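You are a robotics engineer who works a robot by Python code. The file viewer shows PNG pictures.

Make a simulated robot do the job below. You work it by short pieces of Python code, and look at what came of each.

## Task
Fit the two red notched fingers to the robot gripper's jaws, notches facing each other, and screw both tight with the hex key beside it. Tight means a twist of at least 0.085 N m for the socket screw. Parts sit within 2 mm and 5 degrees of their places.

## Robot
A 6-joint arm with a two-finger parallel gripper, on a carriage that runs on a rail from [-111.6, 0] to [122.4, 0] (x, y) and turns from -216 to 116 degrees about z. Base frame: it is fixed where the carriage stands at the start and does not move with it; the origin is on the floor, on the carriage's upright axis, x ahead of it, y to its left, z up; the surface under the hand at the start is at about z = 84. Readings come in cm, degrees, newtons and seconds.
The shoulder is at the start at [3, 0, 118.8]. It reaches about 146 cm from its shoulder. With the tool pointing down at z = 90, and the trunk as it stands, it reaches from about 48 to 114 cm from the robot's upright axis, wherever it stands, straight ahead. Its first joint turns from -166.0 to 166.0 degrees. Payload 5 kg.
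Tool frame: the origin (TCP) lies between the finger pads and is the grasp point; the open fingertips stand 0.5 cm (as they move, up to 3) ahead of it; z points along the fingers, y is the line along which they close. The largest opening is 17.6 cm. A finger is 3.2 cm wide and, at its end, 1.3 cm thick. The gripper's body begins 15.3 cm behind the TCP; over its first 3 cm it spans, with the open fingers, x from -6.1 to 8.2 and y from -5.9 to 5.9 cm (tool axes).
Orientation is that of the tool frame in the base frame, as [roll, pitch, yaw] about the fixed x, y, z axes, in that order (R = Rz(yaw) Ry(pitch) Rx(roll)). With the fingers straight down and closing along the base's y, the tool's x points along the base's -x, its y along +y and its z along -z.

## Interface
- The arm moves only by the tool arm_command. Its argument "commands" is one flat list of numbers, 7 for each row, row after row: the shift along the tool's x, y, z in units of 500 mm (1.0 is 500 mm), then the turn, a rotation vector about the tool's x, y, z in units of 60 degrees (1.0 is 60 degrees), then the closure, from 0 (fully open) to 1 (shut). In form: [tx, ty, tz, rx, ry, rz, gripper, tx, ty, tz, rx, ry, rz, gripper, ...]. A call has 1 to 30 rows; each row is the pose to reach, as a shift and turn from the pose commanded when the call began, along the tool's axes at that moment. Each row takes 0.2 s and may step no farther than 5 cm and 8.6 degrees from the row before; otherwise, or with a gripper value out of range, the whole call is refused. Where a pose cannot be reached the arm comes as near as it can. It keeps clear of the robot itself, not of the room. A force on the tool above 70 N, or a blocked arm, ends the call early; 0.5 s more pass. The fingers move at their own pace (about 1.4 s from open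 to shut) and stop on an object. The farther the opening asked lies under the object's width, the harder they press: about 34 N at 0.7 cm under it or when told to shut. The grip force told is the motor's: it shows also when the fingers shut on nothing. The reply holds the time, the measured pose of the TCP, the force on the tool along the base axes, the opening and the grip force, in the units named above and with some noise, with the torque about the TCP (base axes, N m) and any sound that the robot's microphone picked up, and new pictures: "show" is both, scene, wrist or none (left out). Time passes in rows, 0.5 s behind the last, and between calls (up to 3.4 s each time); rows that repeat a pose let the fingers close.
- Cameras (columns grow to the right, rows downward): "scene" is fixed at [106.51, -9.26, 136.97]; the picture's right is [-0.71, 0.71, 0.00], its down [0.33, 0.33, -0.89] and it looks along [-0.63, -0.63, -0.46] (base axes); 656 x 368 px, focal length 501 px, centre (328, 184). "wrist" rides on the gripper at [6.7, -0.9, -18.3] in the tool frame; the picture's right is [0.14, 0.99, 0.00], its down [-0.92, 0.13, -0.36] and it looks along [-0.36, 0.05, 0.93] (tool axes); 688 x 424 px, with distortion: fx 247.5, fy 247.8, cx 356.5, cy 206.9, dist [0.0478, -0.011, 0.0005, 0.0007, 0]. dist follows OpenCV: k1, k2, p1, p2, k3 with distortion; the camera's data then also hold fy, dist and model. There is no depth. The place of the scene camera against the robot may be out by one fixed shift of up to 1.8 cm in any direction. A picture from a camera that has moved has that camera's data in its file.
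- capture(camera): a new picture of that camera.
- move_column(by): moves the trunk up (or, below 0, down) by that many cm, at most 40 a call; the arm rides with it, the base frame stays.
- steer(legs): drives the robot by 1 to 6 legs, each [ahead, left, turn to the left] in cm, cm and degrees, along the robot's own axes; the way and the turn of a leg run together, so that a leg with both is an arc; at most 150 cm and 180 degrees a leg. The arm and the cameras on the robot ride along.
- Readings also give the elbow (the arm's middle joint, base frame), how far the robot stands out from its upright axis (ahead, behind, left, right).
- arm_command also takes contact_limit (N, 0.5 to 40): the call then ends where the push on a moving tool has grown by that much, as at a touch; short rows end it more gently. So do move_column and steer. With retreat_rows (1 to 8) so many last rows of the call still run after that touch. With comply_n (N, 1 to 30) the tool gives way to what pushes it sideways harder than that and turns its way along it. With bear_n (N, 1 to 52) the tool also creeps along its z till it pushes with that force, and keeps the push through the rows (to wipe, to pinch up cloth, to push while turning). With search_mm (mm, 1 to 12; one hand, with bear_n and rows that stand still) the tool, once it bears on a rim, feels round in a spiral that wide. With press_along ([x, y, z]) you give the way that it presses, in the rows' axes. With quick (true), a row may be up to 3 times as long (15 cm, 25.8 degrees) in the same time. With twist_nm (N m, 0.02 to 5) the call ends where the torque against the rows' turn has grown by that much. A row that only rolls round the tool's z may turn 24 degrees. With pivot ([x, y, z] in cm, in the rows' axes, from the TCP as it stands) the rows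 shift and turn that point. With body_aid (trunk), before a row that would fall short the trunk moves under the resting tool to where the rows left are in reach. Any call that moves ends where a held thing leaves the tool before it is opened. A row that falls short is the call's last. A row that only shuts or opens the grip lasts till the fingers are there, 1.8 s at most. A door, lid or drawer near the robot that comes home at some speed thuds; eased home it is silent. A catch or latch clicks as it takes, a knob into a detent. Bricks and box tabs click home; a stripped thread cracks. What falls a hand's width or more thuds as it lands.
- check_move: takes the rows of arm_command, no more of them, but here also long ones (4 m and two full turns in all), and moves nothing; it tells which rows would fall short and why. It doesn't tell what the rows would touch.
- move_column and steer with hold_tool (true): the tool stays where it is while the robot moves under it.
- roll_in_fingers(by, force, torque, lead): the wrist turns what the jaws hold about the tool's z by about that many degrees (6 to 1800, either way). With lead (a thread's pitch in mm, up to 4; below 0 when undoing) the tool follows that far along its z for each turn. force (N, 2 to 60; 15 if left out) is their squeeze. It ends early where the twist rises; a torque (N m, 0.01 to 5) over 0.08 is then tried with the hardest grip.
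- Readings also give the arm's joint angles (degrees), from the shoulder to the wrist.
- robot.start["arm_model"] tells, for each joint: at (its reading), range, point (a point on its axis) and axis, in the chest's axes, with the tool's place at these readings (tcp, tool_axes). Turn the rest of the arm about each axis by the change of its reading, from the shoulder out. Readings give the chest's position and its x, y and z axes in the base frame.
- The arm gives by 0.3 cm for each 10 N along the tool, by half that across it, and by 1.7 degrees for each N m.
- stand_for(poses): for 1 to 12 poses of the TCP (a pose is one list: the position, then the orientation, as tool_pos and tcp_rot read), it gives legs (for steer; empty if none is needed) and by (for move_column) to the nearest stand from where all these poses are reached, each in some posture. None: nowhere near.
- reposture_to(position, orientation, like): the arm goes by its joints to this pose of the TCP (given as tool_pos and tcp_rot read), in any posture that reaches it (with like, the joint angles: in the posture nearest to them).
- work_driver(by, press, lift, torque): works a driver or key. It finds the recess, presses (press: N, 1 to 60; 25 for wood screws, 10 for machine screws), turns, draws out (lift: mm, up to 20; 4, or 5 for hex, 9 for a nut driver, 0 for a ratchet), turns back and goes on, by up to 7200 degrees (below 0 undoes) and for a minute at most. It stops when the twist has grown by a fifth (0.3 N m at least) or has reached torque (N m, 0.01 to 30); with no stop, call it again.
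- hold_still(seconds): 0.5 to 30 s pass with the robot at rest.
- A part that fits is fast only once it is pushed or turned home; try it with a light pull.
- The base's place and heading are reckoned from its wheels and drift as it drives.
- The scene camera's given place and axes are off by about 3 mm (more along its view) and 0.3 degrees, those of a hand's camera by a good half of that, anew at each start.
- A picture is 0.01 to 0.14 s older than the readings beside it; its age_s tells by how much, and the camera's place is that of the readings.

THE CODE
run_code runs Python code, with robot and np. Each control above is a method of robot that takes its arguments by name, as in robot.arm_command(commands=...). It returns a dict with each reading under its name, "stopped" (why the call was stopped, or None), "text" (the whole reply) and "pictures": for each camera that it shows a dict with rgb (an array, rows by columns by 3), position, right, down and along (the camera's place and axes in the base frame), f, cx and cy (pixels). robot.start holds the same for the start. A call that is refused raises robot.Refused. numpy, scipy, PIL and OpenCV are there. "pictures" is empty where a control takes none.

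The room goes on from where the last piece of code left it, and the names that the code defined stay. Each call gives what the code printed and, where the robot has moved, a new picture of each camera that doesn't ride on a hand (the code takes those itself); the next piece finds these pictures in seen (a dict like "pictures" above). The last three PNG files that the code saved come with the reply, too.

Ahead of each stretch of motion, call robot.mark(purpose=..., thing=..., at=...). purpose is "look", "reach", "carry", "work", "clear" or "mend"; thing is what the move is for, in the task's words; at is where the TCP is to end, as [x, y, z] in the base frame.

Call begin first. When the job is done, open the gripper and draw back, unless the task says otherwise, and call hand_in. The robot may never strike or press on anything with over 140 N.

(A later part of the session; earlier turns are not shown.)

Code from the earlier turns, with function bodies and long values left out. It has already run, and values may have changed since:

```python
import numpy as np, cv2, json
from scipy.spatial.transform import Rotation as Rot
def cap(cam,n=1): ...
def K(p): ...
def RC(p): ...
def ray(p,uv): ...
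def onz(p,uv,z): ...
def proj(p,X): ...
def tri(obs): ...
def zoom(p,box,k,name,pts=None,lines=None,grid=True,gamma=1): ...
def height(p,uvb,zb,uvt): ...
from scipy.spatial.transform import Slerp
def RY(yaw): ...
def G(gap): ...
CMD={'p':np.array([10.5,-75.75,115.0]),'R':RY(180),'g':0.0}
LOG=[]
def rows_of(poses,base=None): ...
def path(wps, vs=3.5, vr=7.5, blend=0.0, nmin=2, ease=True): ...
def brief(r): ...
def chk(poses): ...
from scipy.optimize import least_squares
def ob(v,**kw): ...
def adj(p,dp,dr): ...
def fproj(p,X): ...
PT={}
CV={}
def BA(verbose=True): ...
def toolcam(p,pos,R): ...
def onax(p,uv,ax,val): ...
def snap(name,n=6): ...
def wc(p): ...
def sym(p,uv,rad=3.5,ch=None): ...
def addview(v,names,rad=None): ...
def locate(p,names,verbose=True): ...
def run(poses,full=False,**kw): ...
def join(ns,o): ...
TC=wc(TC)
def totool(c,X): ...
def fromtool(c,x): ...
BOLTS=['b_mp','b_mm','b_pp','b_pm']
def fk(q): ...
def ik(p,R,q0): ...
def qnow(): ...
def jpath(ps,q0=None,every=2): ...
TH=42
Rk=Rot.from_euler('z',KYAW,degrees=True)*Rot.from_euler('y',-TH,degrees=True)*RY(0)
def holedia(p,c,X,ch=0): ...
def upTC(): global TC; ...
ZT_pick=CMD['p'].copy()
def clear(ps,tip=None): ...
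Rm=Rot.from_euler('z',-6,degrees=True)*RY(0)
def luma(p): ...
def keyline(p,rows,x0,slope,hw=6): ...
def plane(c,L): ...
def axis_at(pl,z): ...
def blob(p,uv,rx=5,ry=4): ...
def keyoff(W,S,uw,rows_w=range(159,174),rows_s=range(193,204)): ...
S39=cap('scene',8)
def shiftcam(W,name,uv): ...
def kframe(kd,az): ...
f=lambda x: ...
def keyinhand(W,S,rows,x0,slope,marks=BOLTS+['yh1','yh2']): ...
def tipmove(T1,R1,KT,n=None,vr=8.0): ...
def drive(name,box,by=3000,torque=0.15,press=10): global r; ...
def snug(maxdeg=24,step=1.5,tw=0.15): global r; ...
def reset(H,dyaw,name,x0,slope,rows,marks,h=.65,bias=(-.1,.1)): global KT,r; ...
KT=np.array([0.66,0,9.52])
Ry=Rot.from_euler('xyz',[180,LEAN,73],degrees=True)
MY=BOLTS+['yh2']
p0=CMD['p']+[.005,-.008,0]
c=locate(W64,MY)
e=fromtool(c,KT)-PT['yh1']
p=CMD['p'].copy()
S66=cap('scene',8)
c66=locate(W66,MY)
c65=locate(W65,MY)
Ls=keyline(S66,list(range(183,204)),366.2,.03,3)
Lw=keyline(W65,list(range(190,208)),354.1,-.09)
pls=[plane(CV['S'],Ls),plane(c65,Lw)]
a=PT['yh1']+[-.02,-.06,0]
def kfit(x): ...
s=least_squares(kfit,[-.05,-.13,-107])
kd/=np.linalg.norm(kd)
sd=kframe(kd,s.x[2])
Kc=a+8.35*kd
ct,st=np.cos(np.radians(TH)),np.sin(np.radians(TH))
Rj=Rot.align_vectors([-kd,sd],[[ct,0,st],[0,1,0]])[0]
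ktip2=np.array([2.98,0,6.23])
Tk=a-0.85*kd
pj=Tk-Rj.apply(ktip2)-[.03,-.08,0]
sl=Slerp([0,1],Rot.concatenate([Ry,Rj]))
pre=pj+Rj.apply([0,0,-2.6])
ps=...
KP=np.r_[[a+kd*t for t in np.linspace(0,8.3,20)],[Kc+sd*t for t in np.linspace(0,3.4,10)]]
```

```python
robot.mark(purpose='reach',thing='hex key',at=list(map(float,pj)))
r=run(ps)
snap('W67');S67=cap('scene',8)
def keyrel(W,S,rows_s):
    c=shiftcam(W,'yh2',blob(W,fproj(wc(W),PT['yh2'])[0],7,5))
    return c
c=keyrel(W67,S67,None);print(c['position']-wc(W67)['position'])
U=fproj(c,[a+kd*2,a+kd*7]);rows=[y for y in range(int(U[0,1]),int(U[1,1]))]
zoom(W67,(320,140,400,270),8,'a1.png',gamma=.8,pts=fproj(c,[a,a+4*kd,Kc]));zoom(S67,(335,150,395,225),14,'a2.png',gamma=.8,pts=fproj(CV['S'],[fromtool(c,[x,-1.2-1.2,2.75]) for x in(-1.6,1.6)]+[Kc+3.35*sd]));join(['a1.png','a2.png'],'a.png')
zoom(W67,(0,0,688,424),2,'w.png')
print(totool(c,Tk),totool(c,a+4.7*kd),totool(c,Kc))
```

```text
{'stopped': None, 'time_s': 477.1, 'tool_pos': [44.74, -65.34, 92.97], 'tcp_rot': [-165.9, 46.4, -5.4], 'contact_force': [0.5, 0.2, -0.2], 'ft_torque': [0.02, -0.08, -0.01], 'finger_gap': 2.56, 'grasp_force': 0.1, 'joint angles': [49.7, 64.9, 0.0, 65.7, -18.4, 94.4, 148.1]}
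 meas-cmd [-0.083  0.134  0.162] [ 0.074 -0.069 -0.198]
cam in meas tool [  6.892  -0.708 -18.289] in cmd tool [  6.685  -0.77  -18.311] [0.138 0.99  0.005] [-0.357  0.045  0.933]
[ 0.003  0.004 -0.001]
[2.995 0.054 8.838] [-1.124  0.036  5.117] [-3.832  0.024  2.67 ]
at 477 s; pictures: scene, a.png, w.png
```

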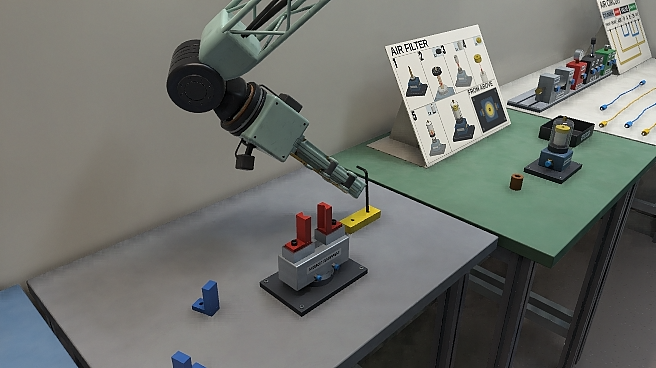

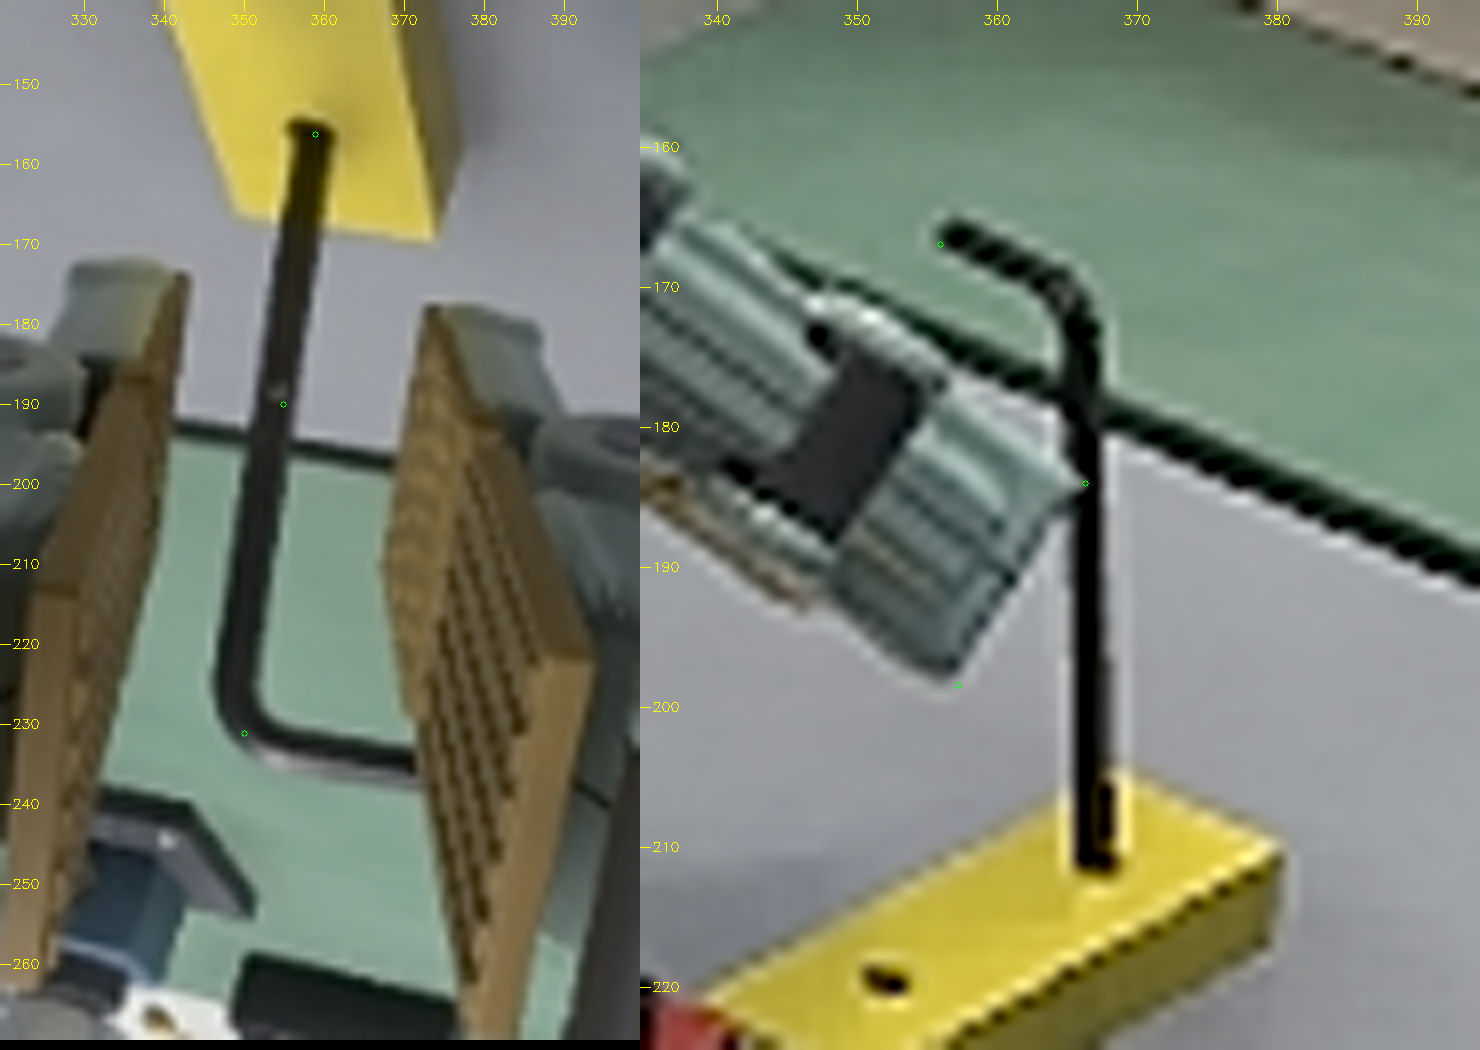

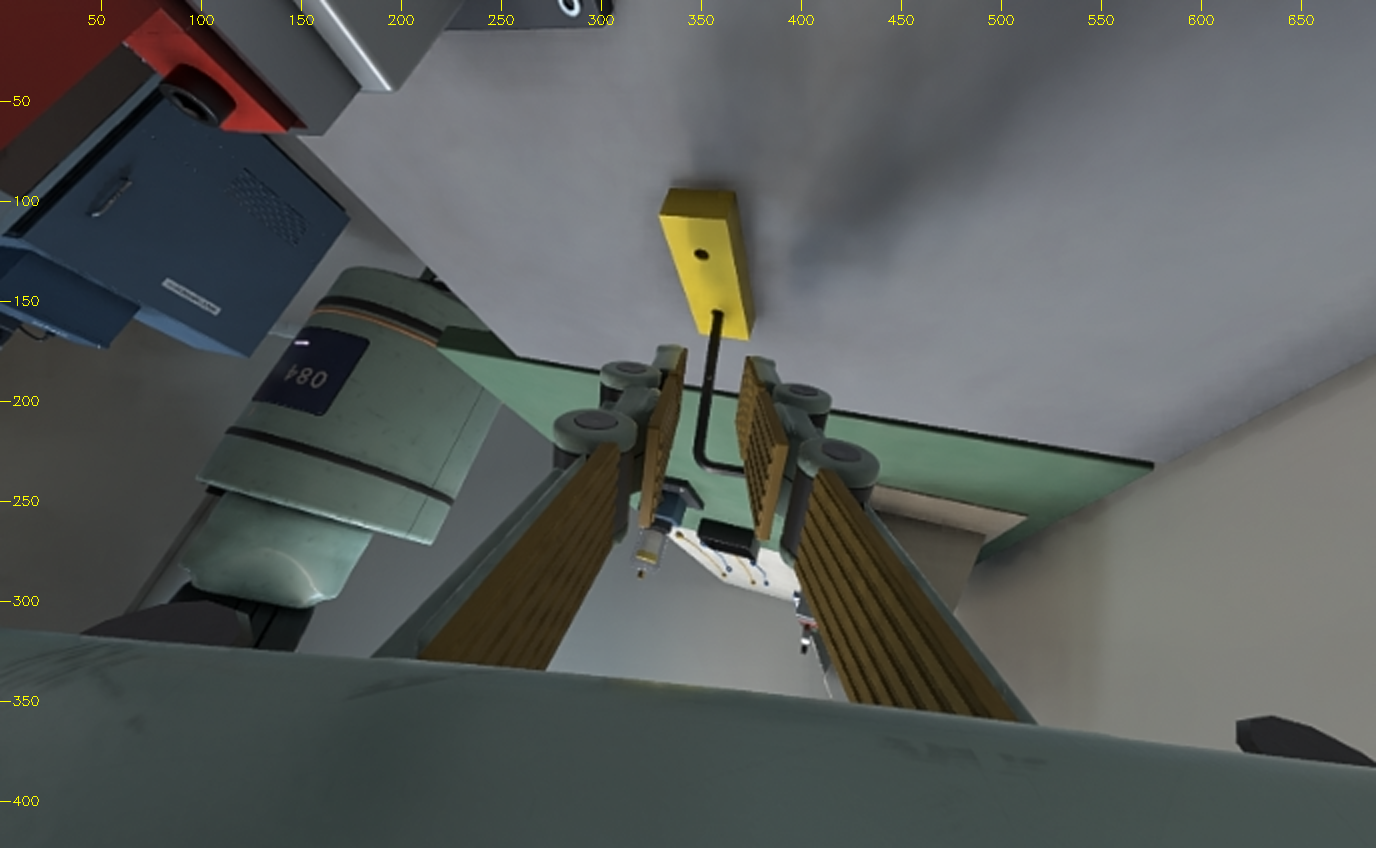

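```python
Ls=keyline(S67,list(range(187,204)),366.3,.03,3);Ls=keyline(S66,list(range(183,204)),366.2,.03,3)
Lw=keyline(W67,list(range(171,185))+list(range(200,222)),356.6,-.14)
pl=[plane(c,Lw),plane(CV['S'],Ls)];z=PT['yh1'][2]
A0,A1=axis_at(pl,z),axis_at(pl,z+4.7);print(A0-a,A1-(a+kd*4.7/kd[2]))
nrm=np.array([st,0,-ct]);ref=np.array([2.90,0,6.32])
def bite(c):
    x=totool(c,A1);return x,(x-ref)@nrm
x,b=bite(c);print(x,b)
adv=(0.14-b)/ct;d=Rj.apply([0,x[1]*.6,adv]);p0=CMD['p'].copy();print(adv)
r=run([(p0+d*f,Rj,G(2.0)) for f in(.25,.6,.88,1)])
snap('W68');S68=cap('scene',8);c=keyrel(W68,S68,None);print(c['position']-wc(W68)['position'],bite(c))
zoom(W68,(320,140,400,270),7,'a1.png',gamma=.8,pts=fproj(TC,[[-1.4,0,2.55]]));zoom(S68,(345,165,385,225),15,'a2.png',gamma=.8,pts=fproj(CV['S'],[fromtool(c,[x,-r['finger_gap']/2-1.2,2.7]) for x in(-1.6,1.6)]))
c39=keyrel(W39,None,None);zoom(S39,(345,165,385,225),15,'a3.png',gamma=.8,pts=fproj(CV['S'],[fromtool(c39,[x,-.31-1.2,2.7]) for x in(-1.6,1.6)]));join(['a1.png','a2.png','a3.png'],'a.png')
```

```text
line rms 0.08 w 2.39
 line rms 0.07 w 2.47
 line rms 0.06 w 5.44
[-0.045  0.025  0.   ] [0.037 0.115 0.   ]
[-1.155 -0.083  5.083] -1.79437176537736
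2.6029539587182415
{'stopped': None, 'time_s': 478.4, 'tool_pos': [43.16, -64.6, 91.09], 'tcp_rot': [-165.9, 46.4, -5.3], 'contact_force': [0.3, 0.3, 0.2], 'ft_torque': [0.01, -0.01, -0.02], 'finger_gap': 2.06, 'grasp_force': 0.0, 'joint angles': [50.1, 64.5, 0.0, 69.3, -18.7, 91.2, 148.7]}
 meas-cmd [0.089 0.032 0.013] [ 0.075 -0.069 -0.098]
cam in meas tool [  6.78   -0.905 -18.238] in cmd tool [  6.81   -0.921 -18.307] [0.136 0.991 0.004] [-0.358  0.045  0.933]
[-0.079 -0.104  0.037] (array([-1.179, -0.014,  2.485]), np.float64(0.12031494510200201))
at 478 s; pictures: scene, a.png
```

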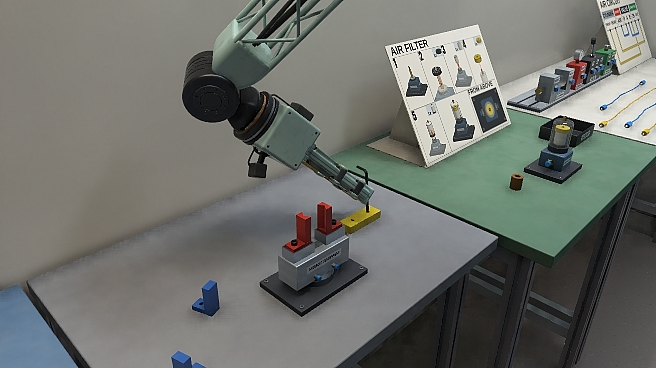

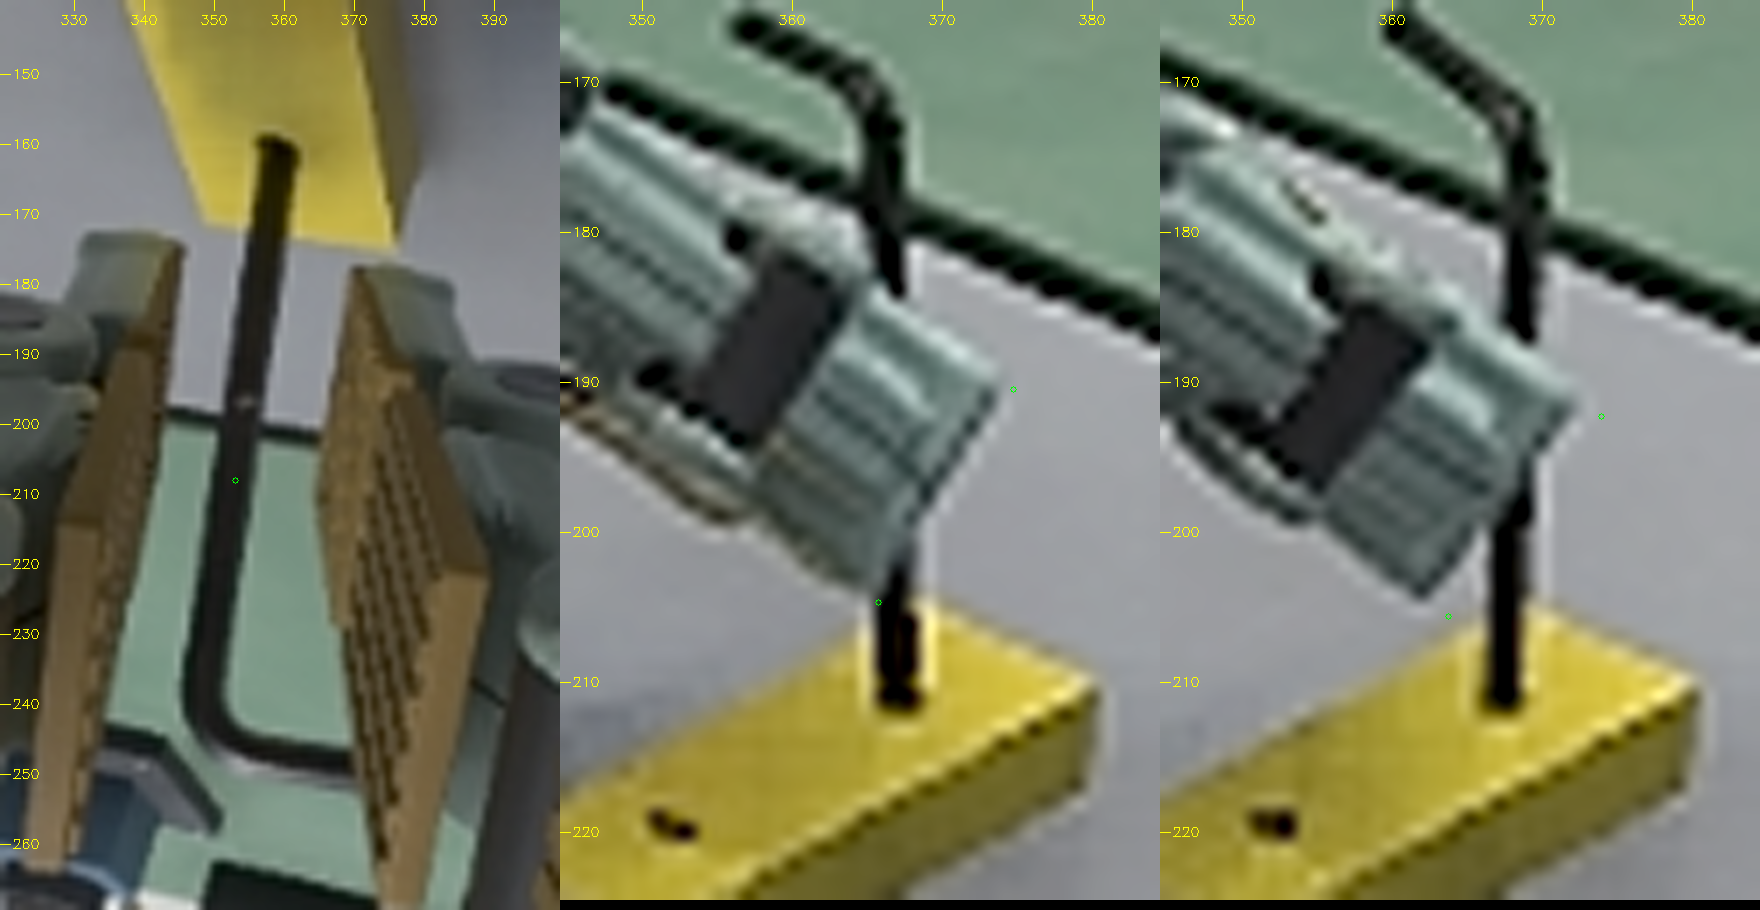

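```python
p=CMD['p'].copy()
r=run([(p,Rj,1.0)]*2)
snap('W69');S69=cap('scene',8);c=keyrel(W69,S69,None);print(bite(c))
zoom(W69,(320,140,400,270),7,'a1.png',gamma=.8);zoom(S69,(345,165,385,225),15,'a2.png',gamma=.8);zoom(S39,(345,165,385,225),15,'a3.png',gamma=.8);join(['a1.png','a2.png','a3.png'],'a.png')
```

```text
{'stopped': None, 'time_s': 479.3, 'tool_pos': [43.14, -64.59, 91.08], 'tcp_rot': [-165.8, 46.5, -5.3], 'contact_force': [0.2, -0.8, -0.2], 'ft_torque': [-0.04, 0.04, -0.04], 'finger_gap': 0.59, 'grasp_force': 31.8, 'joint angles': [50.1, 64.5, 0.0, 69.4, -18.7, 91.2, 148.8]}
 meas-cmd [0.069 0.042 0.003] [ 0.152  0.025 -0.17 ]
cam in meas tool [  6.756  -0.938 -18.241] in cmd tool [  6.81   -0.922 -18.277] [0.136 0.991 0.004] [-0.359  0.045  0.932]
(array([-1.172, -0.003,  2.457]), np.float64(0.14612016127970956))
at 479 s; pictures: scene, a.png
```

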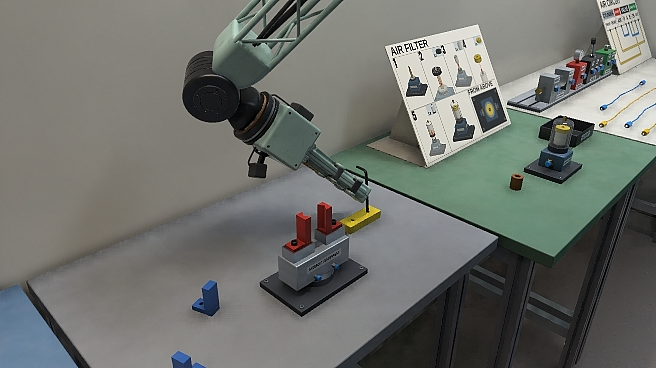

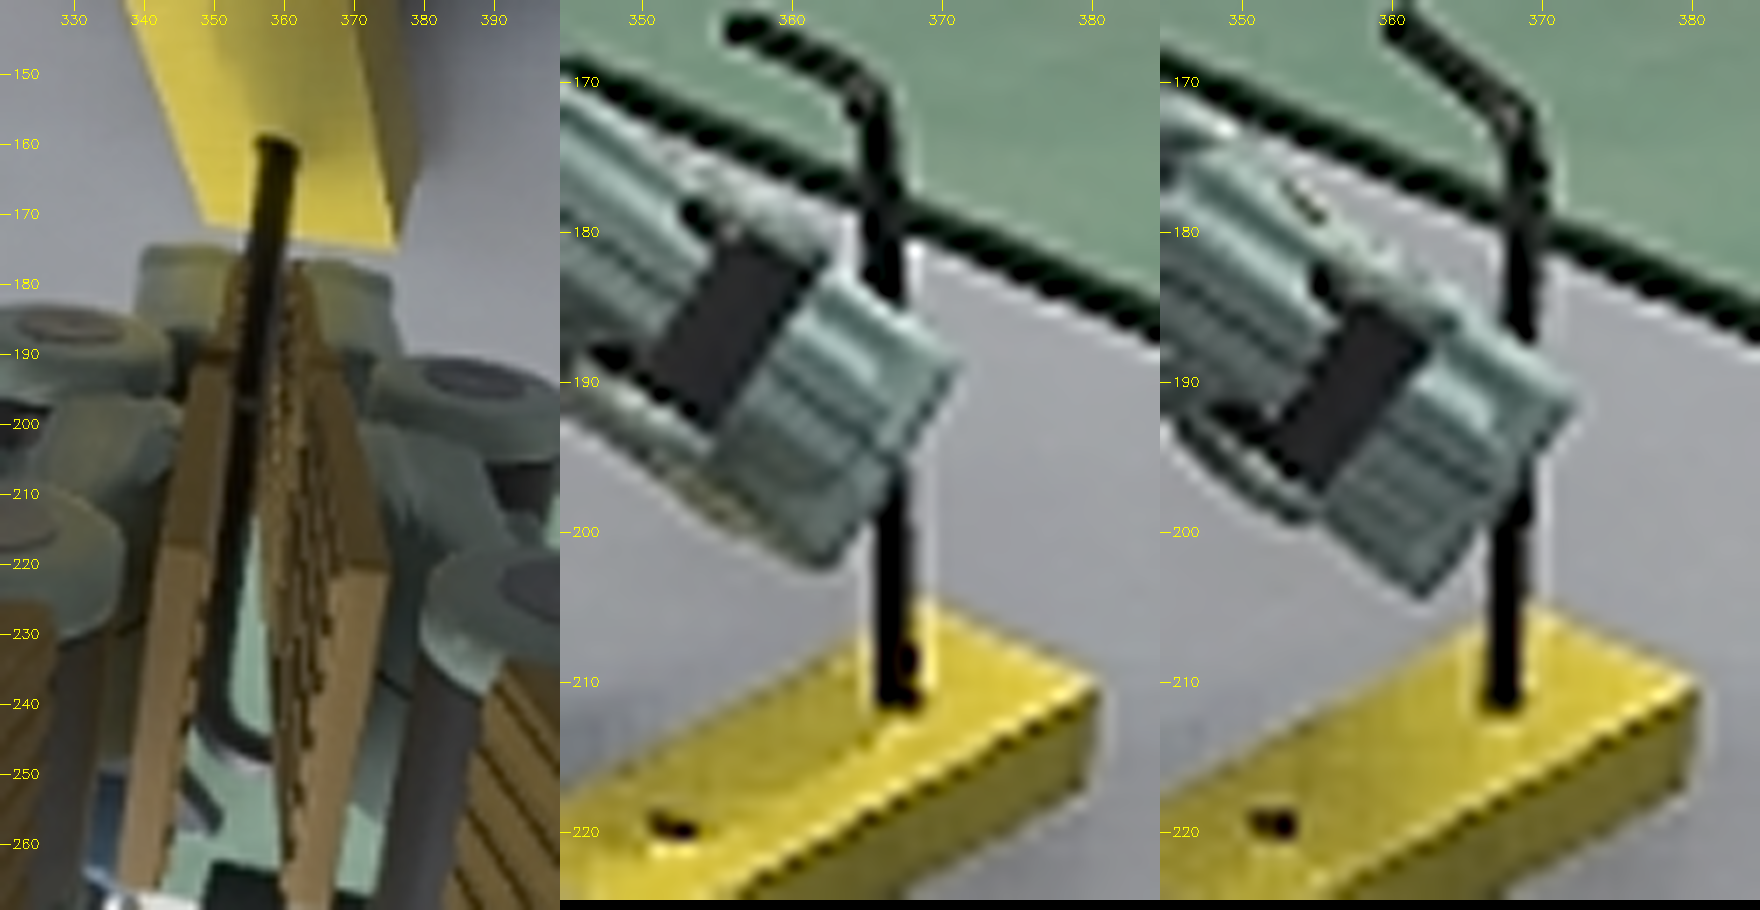

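```python
robot.mark(purpose='carry',thing='hex key',at=list(map(float,ZT_pick)))
r=run([(p+kd*d,Rj,1.0) for d in(.25,.7,1.4,2.6)],contact_limit=6)
snap('W70');S70=cap('scene',6);print(blob(S70,(367.2,211.3),3,2),blob(S70,(352,219.6),3,2))
zoom(W70,(325,145,390,260),8,'a1.png',gamma=.7,pts=[(359.4,153.7),(354.6,196.7)])
assert r['stopped'] is None and r['finger_gap']>.45 and np.linalg.norm(blob(S70,(352,219.6),3,2)-[351.9,219.65])<.7
ps=path([(CMD['p']+[0,.5,1.6],Rj,1.0),((44,-55.5,98),Rm,1.0),(ZT_pick+[0,0,3.4],Rk,1.0),(ZT_pick+[0,0,1.3],Rk,1.0)],vs=2.0,vr=4.5,blend=1.2)
print(len(ps));clear(ps[::3],ktip2)
r=run(ps)
snap('W71');S71=cap('scene',8)
zoom(W71,(325,145,390,260),8,'a2.png',gamma=.7,pts=[(359.4,153.7),(354.6,196.7)]);zoom(S71,(390,220,460,285),14,'a3.png',gamma=.7);join(['a1.png','a2.png','a3.png'],'a.png')
```

```text
{'stopped': None, 'time_s': 481.0, 'tool_pos': [42.89, -64.97, 93.58], 'tcp_rot': [-165.9, 46.4, -5.4], 'contact_force': [-0.1, -0.1, -0.1], 'ft_torque': [0.01, -0.06, -0.03], 'finger_gap': 0.59, 'grasp_force': 31.8, 'joint angles': [50.4, 63.1, 0.0, 69.2, -18.8, 92.7, 148.0]}
 meas-cmd [-0.035  0.071 -0.06 ] [ 0.074 -0.069 -0.198]
cam in meas tool [  6.675  -0.769 -18.426] in cmd tool [  6.665  -0.746 -18.352] [0.138 0.99  0.005] [-0.357  0.045  0.933]
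[367.092 211.438] [351.667 219.647]
25
[[  6.   92.1 -81.7  40.7 -63.1  87.9]
 [  6.8  94.  -78.   41.9 -61.5  89.1]
 [  8.   95.2 -73.1  43.6 -59.7  89.6]
 [  8.7  96.6 -67.8  45.3 -57.8  90.5]
 [  8.9  97.6 -62.3  46.9 -55.8  91.4]
 [  9.2  95.3 -59.2  48.4 -53.   90.3]
 [  9.   92.6 -56.2  49.7 -50.2  89.1]
 [  9.3  89.9 -53.5  50.7 -47.3  88.1]
 [  9.6  87.1 -52.8  50.9 -46.3  85.8]]
{'stopped': None, 'time_s': 486.6, 'tool_pos': [44.59, -46.44, 88.35], 'tcp_rot': [-179.6, -41.9, 0.5], 'contact_force': [0.1, -0.3, -0.8], 'ft_torque': [0.05, -0.03, 0.01], 'finger_gap': 0.59, 'grasp_force': 31.9, 'joint angles': [67.6, 46.2, 0.0, 138.4, 115.9, 43.7, -5.8]}
 meas-cmd [ 0.024 -0.011 -0.04 ] [ 0.296  0.104 -0.183]
cam in meas tool [  6.697  -0.881 -18.29 ] in cmd tool [  6.725  -0.798 -18.234] [0.132 0.991 0.002] [-0.363  0.046  0.931]
at 487 s; pictures: scene
```

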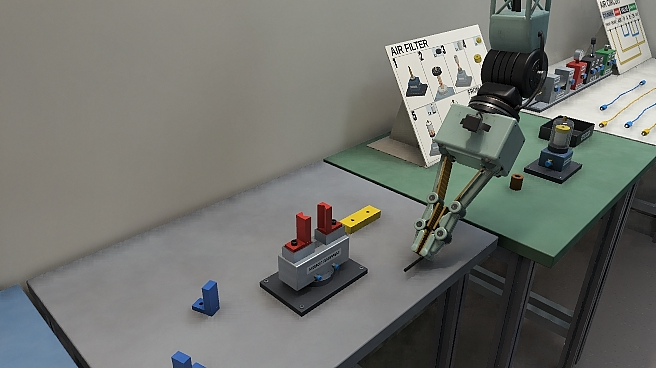

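```python
p0=CMD['p'].copy()
r=run([(p0+[0,0,-d],Rk,1.0) for d in(.35,.7,.92,1.04,1.16,1.28,1.4,1.52,1.64)],contact_limit=3)
p=CMD['p'].copy();print(p-ZT_pick)
assert abs(p[2]-ZT_pick[2])<.45
pe=np.array([52,-57,108.])
robot.mark(purpose='clear',thing='hex key',at=list(map(float,pe)))
r=run([(p,Rk,G(1.6))])
ps=path([(p+[0,0,4],Rk,G(2.2)),((48,-50.5,100),Rot.from_euler('y',-22,degrees=True)*RY(0),G(7)),(pe,RY(0),G(17.6))],vs=2.4,vr=4,blend=1.2)
r=run(ps)
snap('W72');S72=cap('scene',8)
zoom(W72,(230,10,450,220),5,'f1.png',gamma=.8);zoom(S72,(250,180,450,325),7,'f2.png',gamma=.8)
```

```text
time_s: 488.8
tool_pos: [44.62, -46.21, 87.17]
tcp_rot: [-179.8, -41.7, 0.6]
contact_force: [0.0, -0.4, 0.4]
ft_torque: [-0.01, 0.03, 0.0]
finger_gap: 0.59
grasp_force: 31.7
joint angles: [67.4, 47.7, 0.0, 138.4, 117.5, 44.2, -7.8]
joints allow a turn about the tool's z of: [180.0, -160.0]
stopped in row 9: the force on the tool changed by as much as was asked; the commanded pose now lies on the row's line, as far along as the tool got
 meas-cmd [0.054 0.219 0.   ] [ 0.145  0.302 -0.217]
[ 0.   -0.    0.08]
{'stopped': None, 'time_s': 489.6, 'tool_pos': [44.6, -46.27, 87.17], 'tcp_rot': [-179.8, -41.7, 0.6], 'contact_force': [-0.5, 1.2, 1.8], 'ft_torque': [0.03, 0.05, -0.02], 'finger_gap': 1.57, 'grasp_force': 0.0, 'joint angles': [67.4, 47.6, 0.0, 138.4, 117.4, 44.2, -7.7]}
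 meas-cmd [0.034 0.159 0.   ] [ 0.145  0.302 -0.217]
{'stopped': None, 'time_s': 493.1, 'tool_pos': [51.89, -57.03, 107.98], 'tcp_rot': [-179.9, 0.0, -0.3], 'contact_force': [-0.1, -0.1, 0.7], 'ft_torque': [0.02, 0.02, 0.02], 'finger_gap': 17.61, 'grasp_force': 0.0, 'joint angles': [49.4, 32.5, 0.0, 102.4, 0.1, 45.2, 130.8]}
 meas-cmd [-0.11 -0.03 -0.02] [ 0.1 -0.  -0.3]
cam in meas tool [  6.786  -0.857 -18.259] in cmd tool [  6.68  -0.76 -18.24] [0.133 0.991 0.001] [-0.358  0.047  0.932]
at 493 s; pictures: scene, f1.png, f2.png
```

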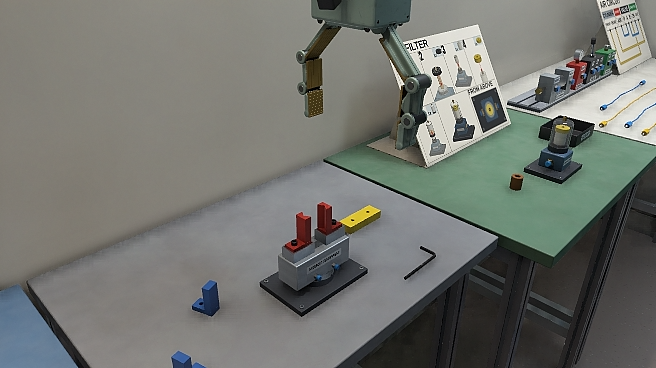

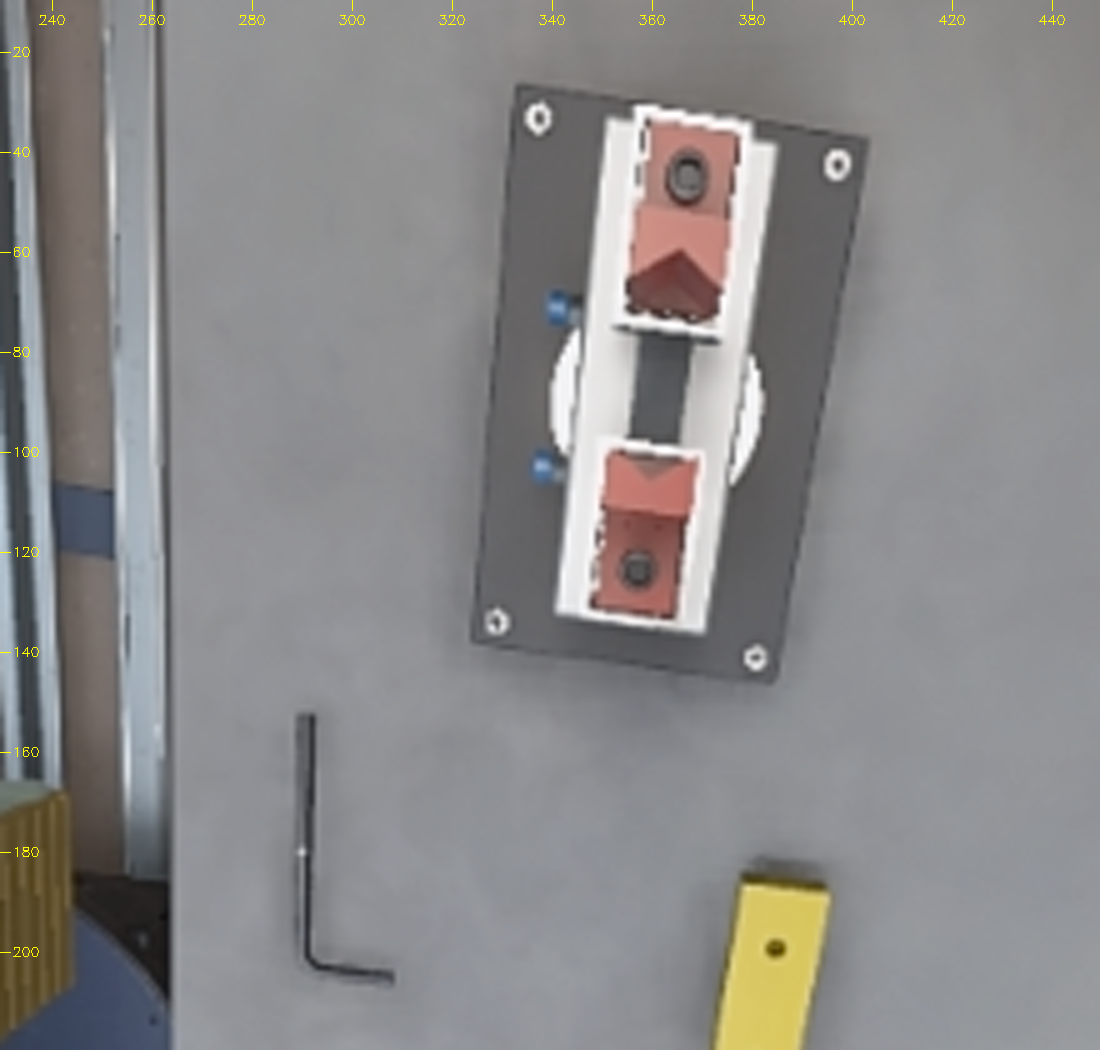

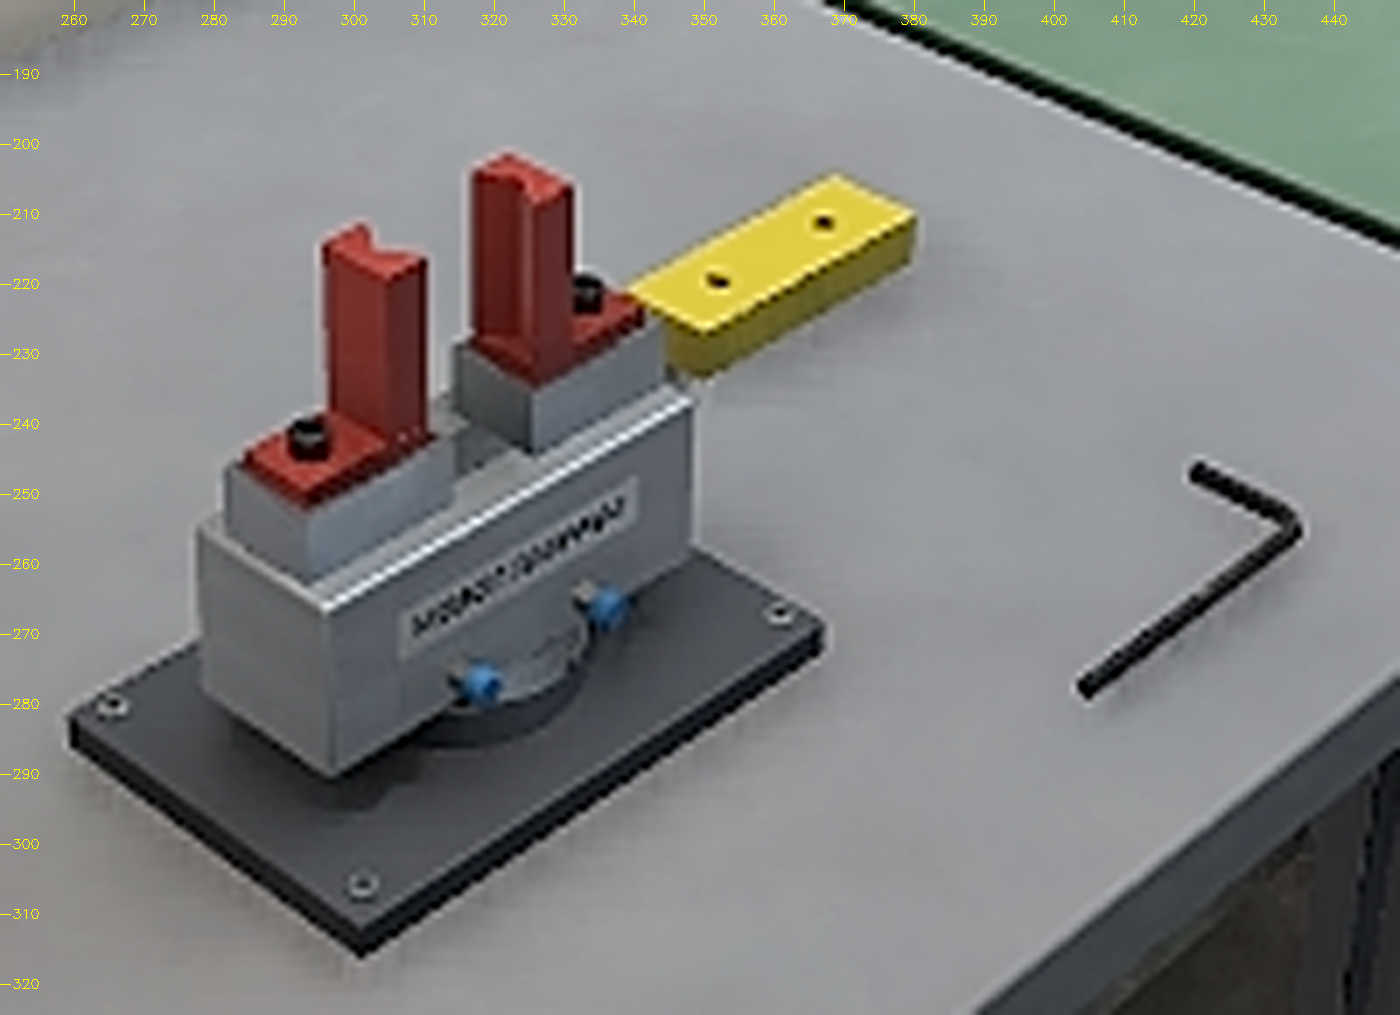

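```python
c=locate(W72,BOLTS+['yh2'])
L=[]
for h,s_ in((PT['hA'],1),(PT['hB'],-1)):
    for z,xs in((.75,(1.0,-1.4)),(4.95,(-1.4,-2.6))):
        Q=fproj(c,[h+[s_*x,y,z] for x,y in((xs[0],1),(xs[0],-1),(xs[1],-1),(xs[1],1))]);L+=list(Q)
zoom(W72,(335,22,392,142),9,'g.png',pts=L)
print('heads',tri([(c,(367,45)),(CV['S'],(293.7,240.7))])[0]-PT['hA'],tri([(c,(357.1,123.6)),(CV['S'],(332.9,220.1))])[0]-PT['hB'])
print('key tip moved',onz(c,(290.8,152.6),PT['keytip'][2])-PT['keytip'])
print([l for r_ in LOG for l in r_['text'].split('\n') if 'sound' in l or 'heard' in l])
```

```text
skip b_mp [ 0.663 -0.935] 0.713516244257113
skip b_mm [-0.122  0.457] 0.38282078511248646
loc [ 0.009 -0.066  0.025  0.031  0.014 -0.043] res 0.06898230544325656
heads [-0.053 -0.019  1.368] [-0.004  0.01   1.39 ]
key tip moved [-0.119  0.143  0.   ]
[]
at 493 s; pictures: g.png
```

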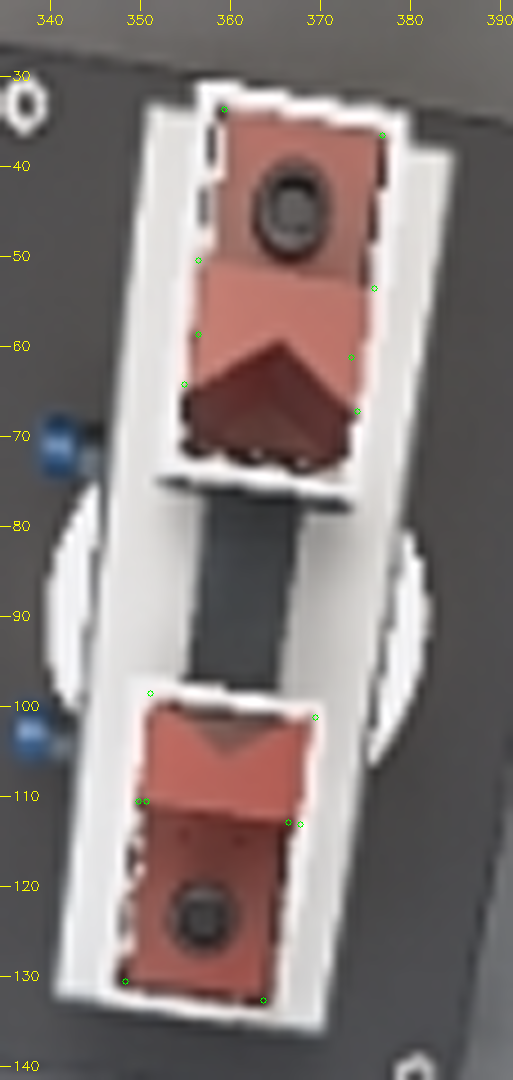

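Request:
hand_in()

```text
Handed in.
```

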